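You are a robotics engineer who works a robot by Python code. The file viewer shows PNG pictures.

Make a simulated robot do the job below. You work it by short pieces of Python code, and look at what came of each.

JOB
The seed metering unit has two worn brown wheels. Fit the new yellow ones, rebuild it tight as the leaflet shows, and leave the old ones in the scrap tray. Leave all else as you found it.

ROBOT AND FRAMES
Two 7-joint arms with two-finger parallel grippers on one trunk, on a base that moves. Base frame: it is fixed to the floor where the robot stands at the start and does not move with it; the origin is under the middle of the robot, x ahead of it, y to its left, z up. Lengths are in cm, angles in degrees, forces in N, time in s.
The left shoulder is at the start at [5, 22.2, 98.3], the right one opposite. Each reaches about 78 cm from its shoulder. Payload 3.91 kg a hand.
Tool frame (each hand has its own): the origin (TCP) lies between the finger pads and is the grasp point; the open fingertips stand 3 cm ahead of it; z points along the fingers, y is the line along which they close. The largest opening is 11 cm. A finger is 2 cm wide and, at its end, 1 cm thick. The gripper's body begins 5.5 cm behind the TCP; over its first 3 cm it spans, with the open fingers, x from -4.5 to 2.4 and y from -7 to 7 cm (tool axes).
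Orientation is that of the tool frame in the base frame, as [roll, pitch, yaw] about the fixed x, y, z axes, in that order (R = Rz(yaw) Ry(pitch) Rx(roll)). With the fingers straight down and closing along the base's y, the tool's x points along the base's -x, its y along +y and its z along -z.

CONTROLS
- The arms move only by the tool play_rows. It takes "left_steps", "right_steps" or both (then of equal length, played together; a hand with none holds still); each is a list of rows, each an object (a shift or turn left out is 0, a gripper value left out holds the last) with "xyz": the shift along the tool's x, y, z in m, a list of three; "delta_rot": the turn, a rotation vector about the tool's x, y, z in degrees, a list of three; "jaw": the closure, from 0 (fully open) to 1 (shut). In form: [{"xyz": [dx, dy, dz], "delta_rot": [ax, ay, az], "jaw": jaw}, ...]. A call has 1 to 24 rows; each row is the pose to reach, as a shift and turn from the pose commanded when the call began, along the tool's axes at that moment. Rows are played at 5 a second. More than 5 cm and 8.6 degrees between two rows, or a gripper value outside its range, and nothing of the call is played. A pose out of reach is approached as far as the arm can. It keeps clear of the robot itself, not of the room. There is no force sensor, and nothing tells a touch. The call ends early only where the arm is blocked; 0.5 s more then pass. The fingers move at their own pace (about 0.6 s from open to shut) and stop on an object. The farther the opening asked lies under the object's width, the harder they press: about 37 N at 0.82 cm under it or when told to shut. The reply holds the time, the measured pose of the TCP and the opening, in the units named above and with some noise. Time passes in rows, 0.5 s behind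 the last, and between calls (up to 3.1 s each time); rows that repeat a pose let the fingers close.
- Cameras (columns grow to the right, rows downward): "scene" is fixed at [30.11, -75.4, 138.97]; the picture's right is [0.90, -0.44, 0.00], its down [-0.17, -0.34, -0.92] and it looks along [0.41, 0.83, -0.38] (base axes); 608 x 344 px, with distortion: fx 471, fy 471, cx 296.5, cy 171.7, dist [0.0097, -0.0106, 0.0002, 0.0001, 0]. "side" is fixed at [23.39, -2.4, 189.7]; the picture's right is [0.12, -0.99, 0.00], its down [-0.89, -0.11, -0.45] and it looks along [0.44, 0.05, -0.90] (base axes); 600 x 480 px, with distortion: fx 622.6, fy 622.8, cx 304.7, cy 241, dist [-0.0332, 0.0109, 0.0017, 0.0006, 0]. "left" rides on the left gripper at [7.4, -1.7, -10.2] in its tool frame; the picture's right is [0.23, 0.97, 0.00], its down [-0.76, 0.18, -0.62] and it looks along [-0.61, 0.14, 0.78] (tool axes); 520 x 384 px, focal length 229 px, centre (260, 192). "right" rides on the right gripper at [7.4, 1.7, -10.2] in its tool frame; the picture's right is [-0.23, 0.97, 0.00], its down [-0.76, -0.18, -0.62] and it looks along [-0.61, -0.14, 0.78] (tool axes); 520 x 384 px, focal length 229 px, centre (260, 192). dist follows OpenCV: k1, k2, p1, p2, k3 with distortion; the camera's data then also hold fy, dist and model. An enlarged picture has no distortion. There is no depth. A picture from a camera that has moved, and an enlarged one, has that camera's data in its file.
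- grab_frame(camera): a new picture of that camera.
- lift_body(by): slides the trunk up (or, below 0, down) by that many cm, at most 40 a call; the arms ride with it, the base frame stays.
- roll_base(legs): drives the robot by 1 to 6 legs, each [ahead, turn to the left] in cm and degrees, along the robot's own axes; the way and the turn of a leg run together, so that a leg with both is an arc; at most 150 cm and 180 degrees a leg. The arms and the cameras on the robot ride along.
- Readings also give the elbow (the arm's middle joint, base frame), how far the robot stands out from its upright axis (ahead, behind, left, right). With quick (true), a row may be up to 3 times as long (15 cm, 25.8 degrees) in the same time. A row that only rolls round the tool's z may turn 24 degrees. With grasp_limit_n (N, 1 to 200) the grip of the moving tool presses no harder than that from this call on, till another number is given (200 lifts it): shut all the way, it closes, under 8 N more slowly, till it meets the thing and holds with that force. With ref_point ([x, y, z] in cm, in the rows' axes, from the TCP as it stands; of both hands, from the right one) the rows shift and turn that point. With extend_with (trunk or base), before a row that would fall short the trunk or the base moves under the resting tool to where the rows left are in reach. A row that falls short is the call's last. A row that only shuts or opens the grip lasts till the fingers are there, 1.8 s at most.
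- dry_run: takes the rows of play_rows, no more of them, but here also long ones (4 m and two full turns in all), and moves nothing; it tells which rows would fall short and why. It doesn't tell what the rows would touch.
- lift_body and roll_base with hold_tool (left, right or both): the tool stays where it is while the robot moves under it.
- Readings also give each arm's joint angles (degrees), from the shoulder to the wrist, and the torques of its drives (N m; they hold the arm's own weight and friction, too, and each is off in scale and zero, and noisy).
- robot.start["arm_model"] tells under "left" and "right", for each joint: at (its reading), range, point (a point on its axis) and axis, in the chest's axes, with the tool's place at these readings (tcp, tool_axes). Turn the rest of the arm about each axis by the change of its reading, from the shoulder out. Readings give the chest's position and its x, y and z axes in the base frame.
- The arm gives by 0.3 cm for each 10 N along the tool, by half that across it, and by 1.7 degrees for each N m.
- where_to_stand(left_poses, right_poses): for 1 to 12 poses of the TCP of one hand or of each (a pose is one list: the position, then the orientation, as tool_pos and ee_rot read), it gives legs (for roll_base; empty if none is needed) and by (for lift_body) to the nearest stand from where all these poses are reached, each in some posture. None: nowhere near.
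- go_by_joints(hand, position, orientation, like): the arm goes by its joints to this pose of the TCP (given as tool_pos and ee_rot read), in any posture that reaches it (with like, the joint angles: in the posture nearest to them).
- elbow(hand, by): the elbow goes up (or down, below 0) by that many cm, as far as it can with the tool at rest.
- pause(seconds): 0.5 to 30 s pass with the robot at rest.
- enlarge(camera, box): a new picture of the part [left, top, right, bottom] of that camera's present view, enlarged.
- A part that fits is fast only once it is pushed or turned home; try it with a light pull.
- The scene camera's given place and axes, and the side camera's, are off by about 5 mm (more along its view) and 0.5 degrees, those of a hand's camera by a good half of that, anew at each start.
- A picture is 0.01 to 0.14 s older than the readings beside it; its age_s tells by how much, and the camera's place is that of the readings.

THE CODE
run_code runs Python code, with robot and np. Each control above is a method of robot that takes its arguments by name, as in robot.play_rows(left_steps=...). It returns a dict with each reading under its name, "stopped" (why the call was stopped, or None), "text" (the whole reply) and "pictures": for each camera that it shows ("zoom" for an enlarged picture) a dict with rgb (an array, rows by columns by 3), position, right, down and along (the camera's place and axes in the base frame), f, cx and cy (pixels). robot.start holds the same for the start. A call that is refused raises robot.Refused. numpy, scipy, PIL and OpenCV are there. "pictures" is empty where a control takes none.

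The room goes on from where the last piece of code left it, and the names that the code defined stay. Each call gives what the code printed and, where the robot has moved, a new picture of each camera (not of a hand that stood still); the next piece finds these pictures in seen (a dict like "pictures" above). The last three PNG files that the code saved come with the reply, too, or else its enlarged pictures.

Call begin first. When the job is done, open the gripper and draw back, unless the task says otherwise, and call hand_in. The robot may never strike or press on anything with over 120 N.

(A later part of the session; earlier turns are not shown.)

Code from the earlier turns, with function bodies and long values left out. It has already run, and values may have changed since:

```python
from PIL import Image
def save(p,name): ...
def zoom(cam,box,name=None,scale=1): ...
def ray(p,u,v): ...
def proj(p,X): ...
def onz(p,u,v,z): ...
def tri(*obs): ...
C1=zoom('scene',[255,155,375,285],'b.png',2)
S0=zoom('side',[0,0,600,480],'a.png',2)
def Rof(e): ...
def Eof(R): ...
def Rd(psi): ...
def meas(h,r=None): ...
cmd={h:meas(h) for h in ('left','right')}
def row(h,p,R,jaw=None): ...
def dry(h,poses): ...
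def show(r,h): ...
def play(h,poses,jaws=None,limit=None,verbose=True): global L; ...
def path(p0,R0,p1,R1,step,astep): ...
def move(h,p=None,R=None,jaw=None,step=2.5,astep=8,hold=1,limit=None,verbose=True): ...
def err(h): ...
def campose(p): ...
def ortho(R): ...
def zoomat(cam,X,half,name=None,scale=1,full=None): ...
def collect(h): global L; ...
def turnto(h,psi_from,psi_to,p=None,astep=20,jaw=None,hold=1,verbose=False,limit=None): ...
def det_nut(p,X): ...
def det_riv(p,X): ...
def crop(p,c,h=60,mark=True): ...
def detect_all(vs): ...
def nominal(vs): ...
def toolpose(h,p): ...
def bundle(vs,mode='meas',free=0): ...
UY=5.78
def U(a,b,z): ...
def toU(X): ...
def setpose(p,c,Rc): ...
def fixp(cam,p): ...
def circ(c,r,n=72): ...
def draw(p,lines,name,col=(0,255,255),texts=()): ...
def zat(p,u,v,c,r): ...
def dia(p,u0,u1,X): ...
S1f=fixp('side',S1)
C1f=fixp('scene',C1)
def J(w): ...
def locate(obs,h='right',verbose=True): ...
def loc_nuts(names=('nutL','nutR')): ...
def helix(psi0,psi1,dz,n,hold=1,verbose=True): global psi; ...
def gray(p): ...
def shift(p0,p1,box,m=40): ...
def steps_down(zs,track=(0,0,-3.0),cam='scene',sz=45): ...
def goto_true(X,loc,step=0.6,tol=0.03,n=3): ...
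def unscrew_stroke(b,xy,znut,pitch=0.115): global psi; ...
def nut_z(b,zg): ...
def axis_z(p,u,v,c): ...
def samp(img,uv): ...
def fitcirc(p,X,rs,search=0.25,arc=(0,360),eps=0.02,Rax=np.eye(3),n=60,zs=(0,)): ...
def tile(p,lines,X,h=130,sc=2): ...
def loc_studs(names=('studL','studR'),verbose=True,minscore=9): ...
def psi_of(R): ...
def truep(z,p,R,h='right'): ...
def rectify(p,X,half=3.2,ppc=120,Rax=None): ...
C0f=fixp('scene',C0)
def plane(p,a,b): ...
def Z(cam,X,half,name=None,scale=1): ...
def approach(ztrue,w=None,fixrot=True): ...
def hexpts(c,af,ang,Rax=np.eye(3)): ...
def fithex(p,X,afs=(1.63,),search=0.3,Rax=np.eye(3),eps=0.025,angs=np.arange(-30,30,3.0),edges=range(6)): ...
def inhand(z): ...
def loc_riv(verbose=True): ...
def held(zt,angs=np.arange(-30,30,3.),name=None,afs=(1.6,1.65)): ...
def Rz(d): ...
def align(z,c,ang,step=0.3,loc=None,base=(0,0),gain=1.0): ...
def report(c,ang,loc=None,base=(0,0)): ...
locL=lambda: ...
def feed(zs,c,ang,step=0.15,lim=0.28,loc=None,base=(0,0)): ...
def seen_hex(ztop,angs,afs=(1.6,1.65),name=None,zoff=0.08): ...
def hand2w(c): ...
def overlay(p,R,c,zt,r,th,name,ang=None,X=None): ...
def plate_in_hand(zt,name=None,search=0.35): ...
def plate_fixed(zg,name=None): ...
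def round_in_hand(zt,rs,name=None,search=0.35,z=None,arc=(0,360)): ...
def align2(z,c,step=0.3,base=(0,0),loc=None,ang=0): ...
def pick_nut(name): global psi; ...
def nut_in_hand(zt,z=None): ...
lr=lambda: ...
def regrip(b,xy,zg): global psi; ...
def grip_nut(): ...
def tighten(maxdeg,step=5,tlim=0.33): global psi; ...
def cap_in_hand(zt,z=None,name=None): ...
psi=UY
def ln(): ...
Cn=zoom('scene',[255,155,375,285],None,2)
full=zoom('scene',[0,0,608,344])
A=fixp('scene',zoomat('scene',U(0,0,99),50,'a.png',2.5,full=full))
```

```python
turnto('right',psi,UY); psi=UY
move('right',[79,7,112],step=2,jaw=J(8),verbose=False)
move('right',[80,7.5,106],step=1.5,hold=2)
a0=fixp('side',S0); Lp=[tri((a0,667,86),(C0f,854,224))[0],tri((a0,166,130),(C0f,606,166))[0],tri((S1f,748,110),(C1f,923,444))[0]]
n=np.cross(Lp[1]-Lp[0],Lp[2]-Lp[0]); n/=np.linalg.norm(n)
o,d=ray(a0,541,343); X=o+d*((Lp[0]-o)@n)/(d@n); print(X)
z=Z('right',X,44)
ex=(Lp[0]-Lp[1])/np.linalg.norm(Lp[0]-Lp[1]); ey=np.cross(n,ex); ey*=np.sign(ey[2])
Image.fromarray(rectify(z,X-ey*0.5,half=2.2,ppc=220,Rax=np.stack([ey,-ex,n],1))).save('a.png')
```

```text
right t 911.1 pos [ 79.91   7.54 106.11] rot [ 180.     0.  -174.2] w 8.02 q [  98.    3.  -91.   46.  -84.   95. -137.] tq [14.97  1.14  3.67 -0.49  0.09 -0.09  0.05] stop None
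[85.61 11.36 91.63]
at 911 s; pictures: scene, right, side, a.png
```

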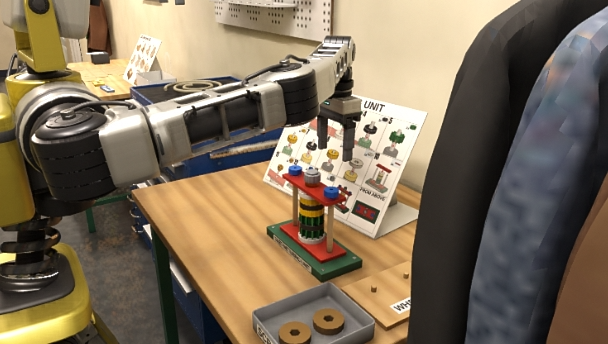

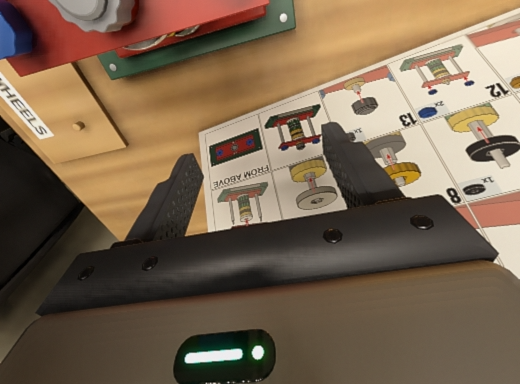

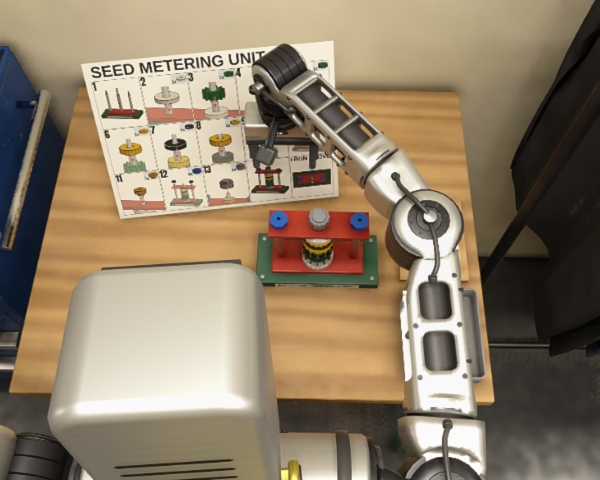

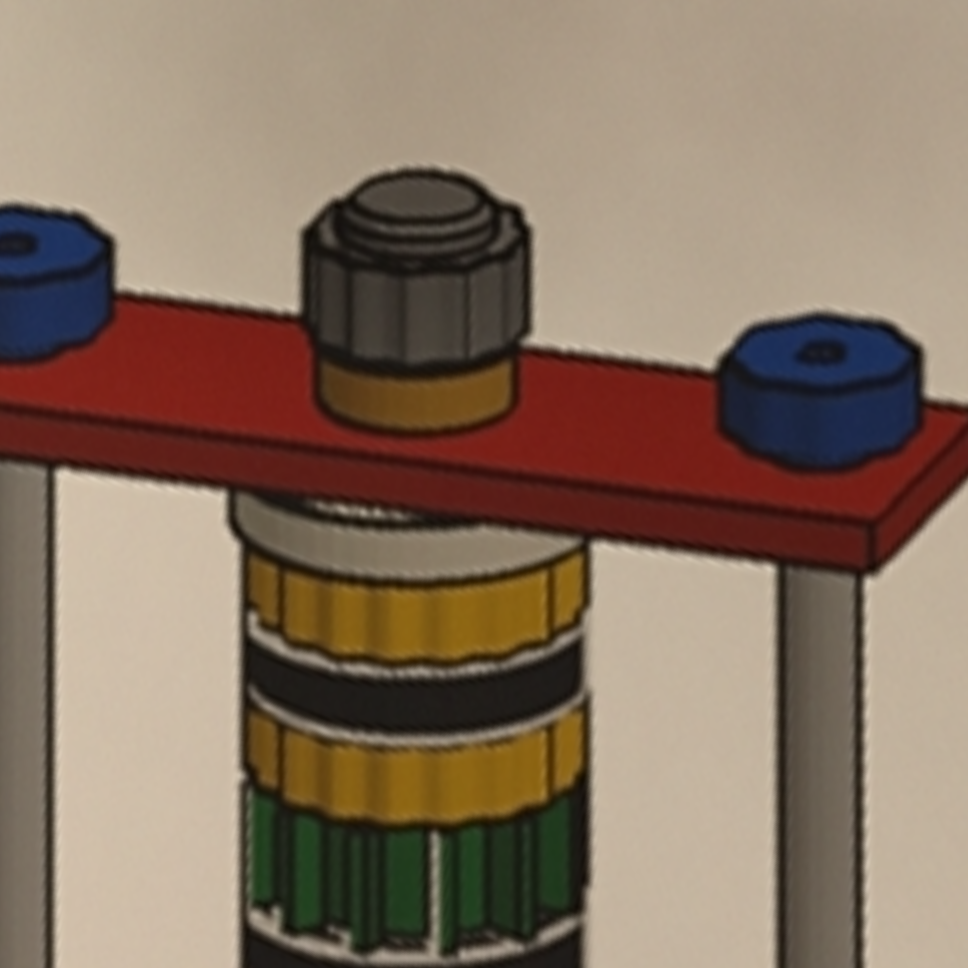

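```python
move('right',[79,7,112],step=1.5,verbose=False)
move('right',U(0.2,0.08,110),jaw=J(4.8),step=2,verbose=False)
move('right',U(0.2,0.08,106.5),step=1,hold=2,verbose=False)
p,R=ln(); e=p-U(0,0,p[2])
move('right',np.r_[cmd['right'][0][:2]-e[:2]*0.7,104.25],step=0.5,hold=2,verbose=False); p,R=loc_nuts()
cap_in_hand(103.3-p[2])
move('right',jaw=J(3.8),hold=1,verbose=False)
move('right',jaw=1,hold=5); p0,R=loc_nuts()
def cap_top():
    A=fixp('scene',zoomat('scene',U(0,0,99),50,None,2.5,full=full)); return A
Aref=cap_top()
def cap_rise():
    A=cap_top(); d,q=shift(Aref,A,[700,120,800,200],m=25); print('cap rise %.3f q %.2f'%(-d[1]/70,q)); return -d[1]/70,A
zc=cmd['right'][0][2]
move('right',cmd['right'][0]+[0,0,0.2],verbose=False)
for k in range(5):
    helix(psi,psi-7,0,2,hold=0,verbose=False); helix(psi,psi+7,0,2,hold=0,verbose=False)
    r_,A=cap_rise(); p,R=ln(); print(p[2]-p0[2])
    if r_>0.085: break
Image.fromarray(np.hstack([Aref['rgb'][40:420,560:1000],A['rgb'][40:420,560:1000]])).save('a.png')
```

```text
true U [0.015, -0.087, 104.375] true-cmd [-0.145, -0.077, 0.125] rot [ 0.15 -0.04  0.02] res [0.001, 0.0, -0.001, 0.0]
cap [0.078, 0.014, -1.075] r 0.992 score 4.5
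right t 919.4 pos [ 70.87   0.78 104.3 ] rot [ 179.8    0.1 -174.2] w 3.24 q [  98.   27.  -92.   90.  -83.   92. -118.] tq [13.05  0.92  5.16 -0.94  0.01  0.37  0.  ] stop None
true U [0.009, -0.025, 104.36] true-cmd [-0.157, -0.016, 0.11] rot [ 0.24 -0.08  0.02] res [0.002, 0.0, -0.002, 0.0]
cap rise 0.031 q 0.99
0.027855804184511612
cap rise 0.059 q 0.99
0.06982615084426413
cap rise 0.084 q 0.99
0.08578643204693037
cap rise 0.113 q 0.99
0.12306683854068012
at 926 s; pictures: scene, right, side, a.png
```

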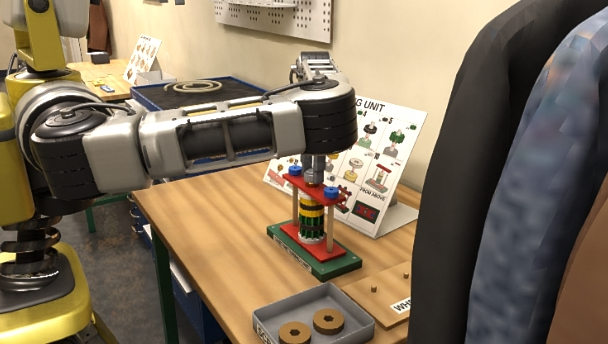

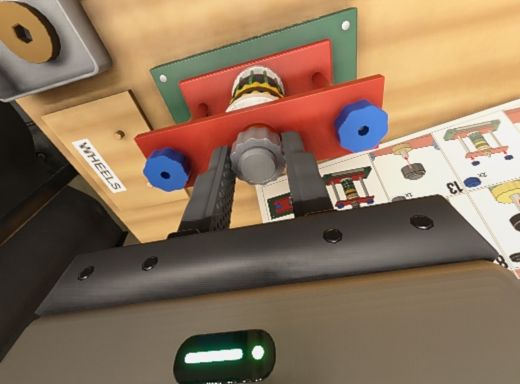

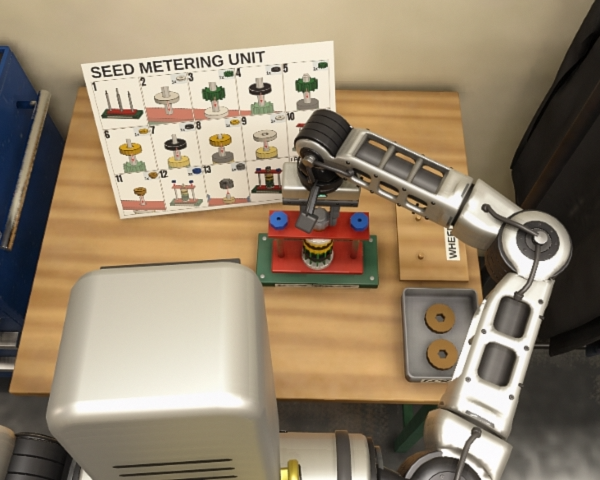

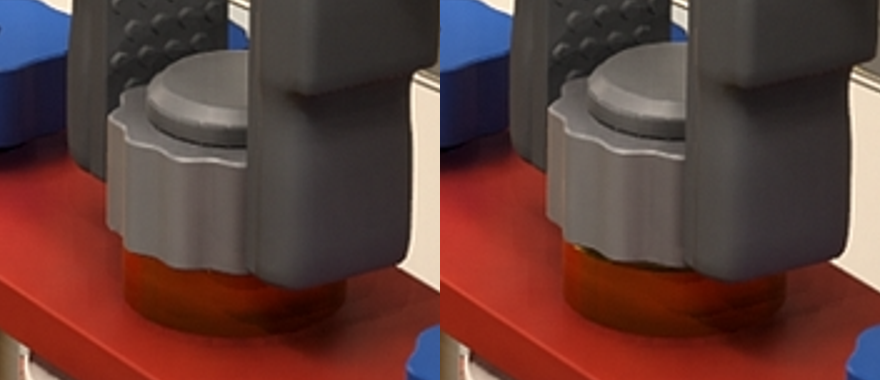

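```python
move('right',np.r_[cmd['right'][0][:2],zc+0.33],step=0.1,hold=2); cap_rise()
move('right',np.r_[cmd['right'][0][:2],zc+0.1],step=0.12,verbose=False)
move('right',jaw=J(5.2),hold=3,verbose=False)
move('right',np.r_[cmd['right'][0][:2],108],step=1,verbose=False)
move('right',np.r_[cmd['right'][0][:2],118],step=2,jaw=0,verbose=False)
move('right',[64,-3,124],step=2,jaw=0,hold=2)
L=robot.pause(seconds=3)
print(nut_z(6.5,101.77),nut_z(-6.5,101.77),L['right_width'],L['left_width'])
A=fixp('scene',zoomat('scene',U(0,0,99),50,'a.png',2.5,full=full))
Cn=zoom('scene',[230,150,420,344],'b.png',2.5)
Bn=zoom('right',[60,0,420,230],'c.png',2)
```

```text
right t 926.6 pos [ 70.93   0.8  104.42] rot [ 179.7   -0.1 -174.2] w 3.24 q [  98.   27.  -92.   90.  -83.   91. -118.] tq [14.69  1.29  6.16 -0.91  0.12  0.7  -0.02] stop None
cap rise 0.112 q 0.99
right t 932.8 pos [ 64.09  -2.85 124.2 ] rot [-179.9   -0.2 -174.1] w 11.03 q [ 126.   31.  -92.   91.  -58.  106. -117.] tq [10.07 -0.88  4.35 -2.86  0.17  0.1  -0.05] stop None
(101.753, -0.0) (101.76, 0.002) 11.03 10.99
at 936 s; pictures: scene, right, side, a.png, b.png, c.png
```

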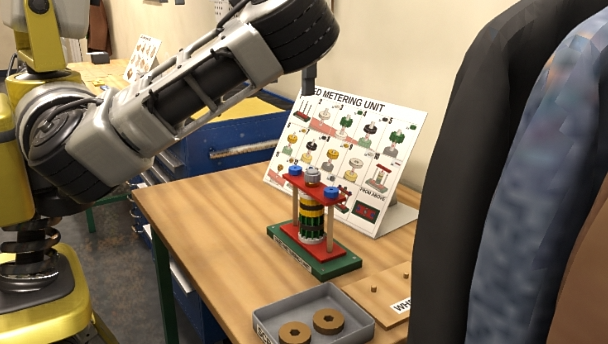

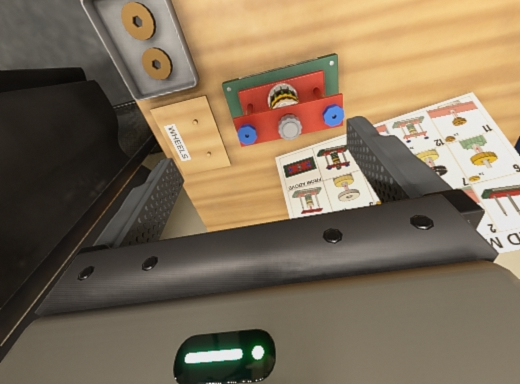

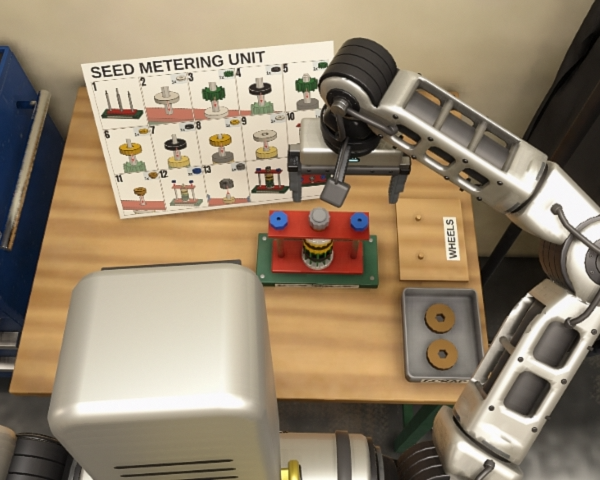

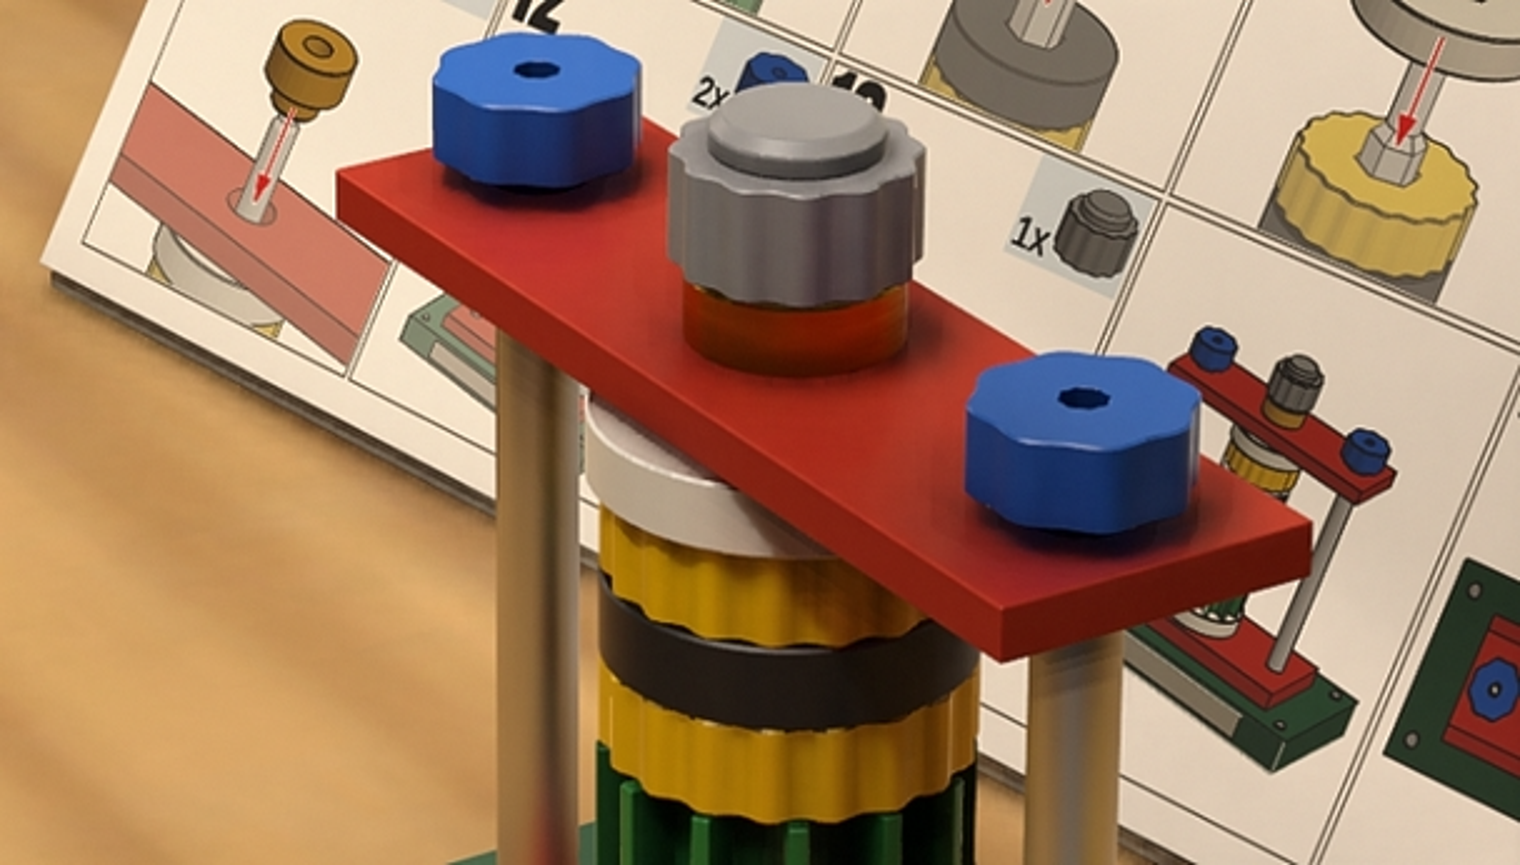

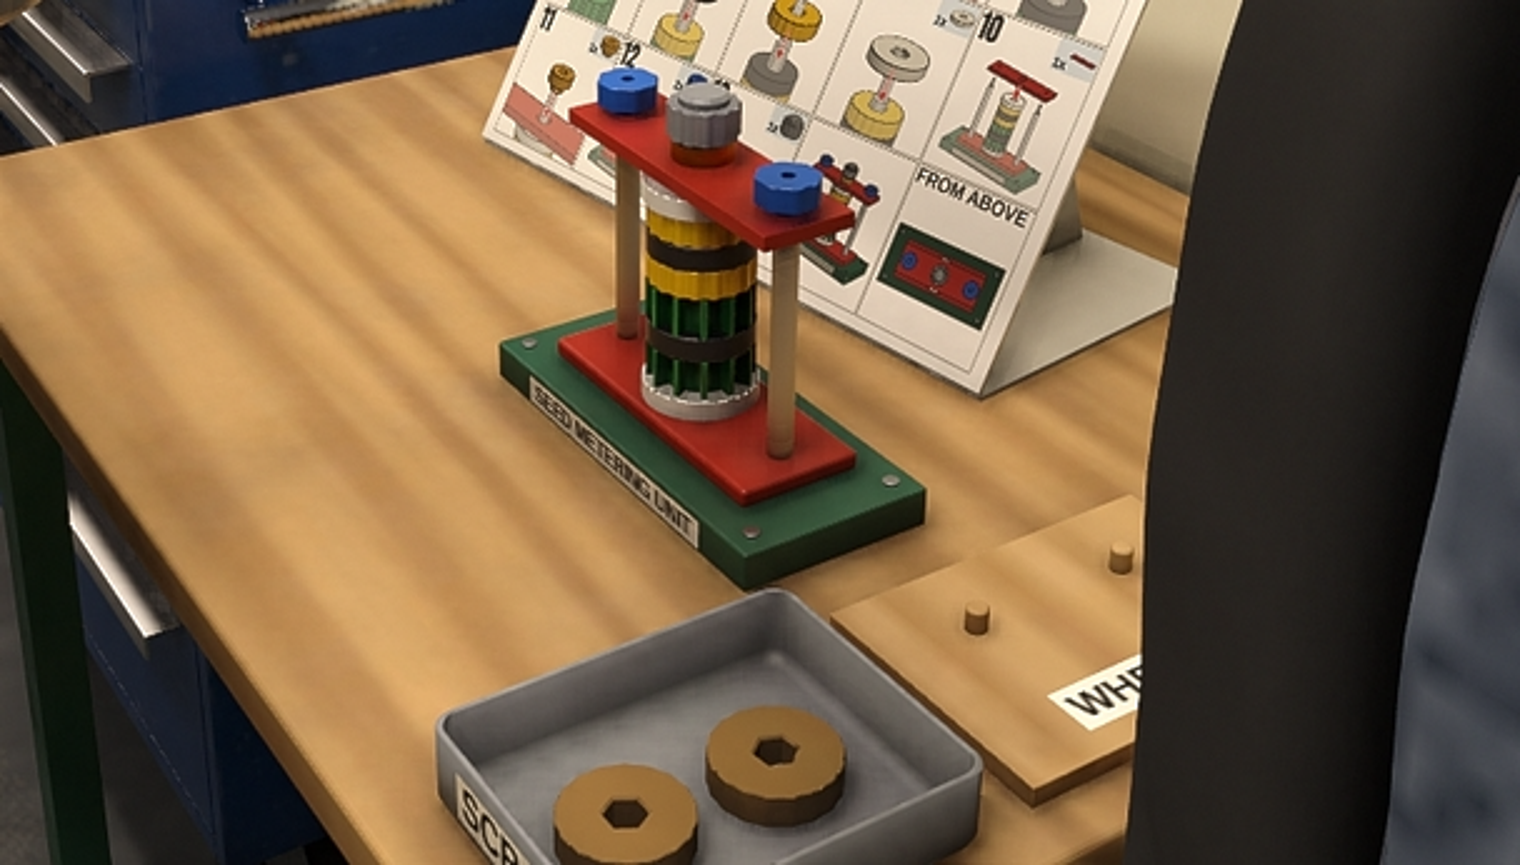

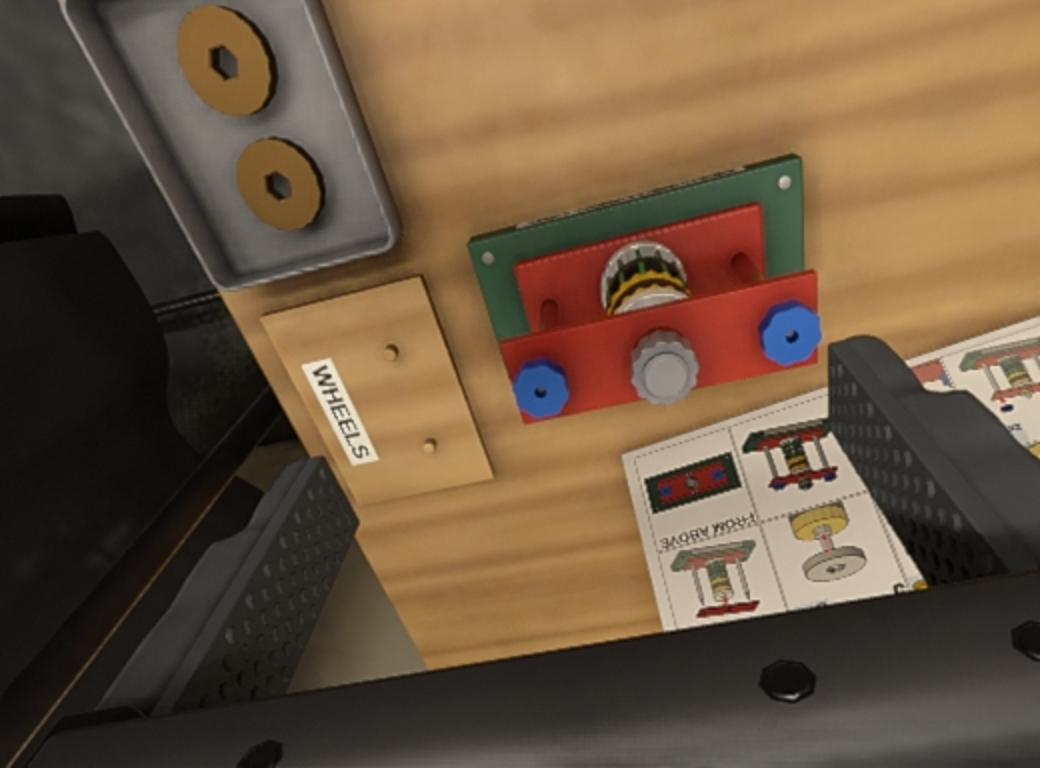

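Request:
hand_in()

```text
Handed in.
```

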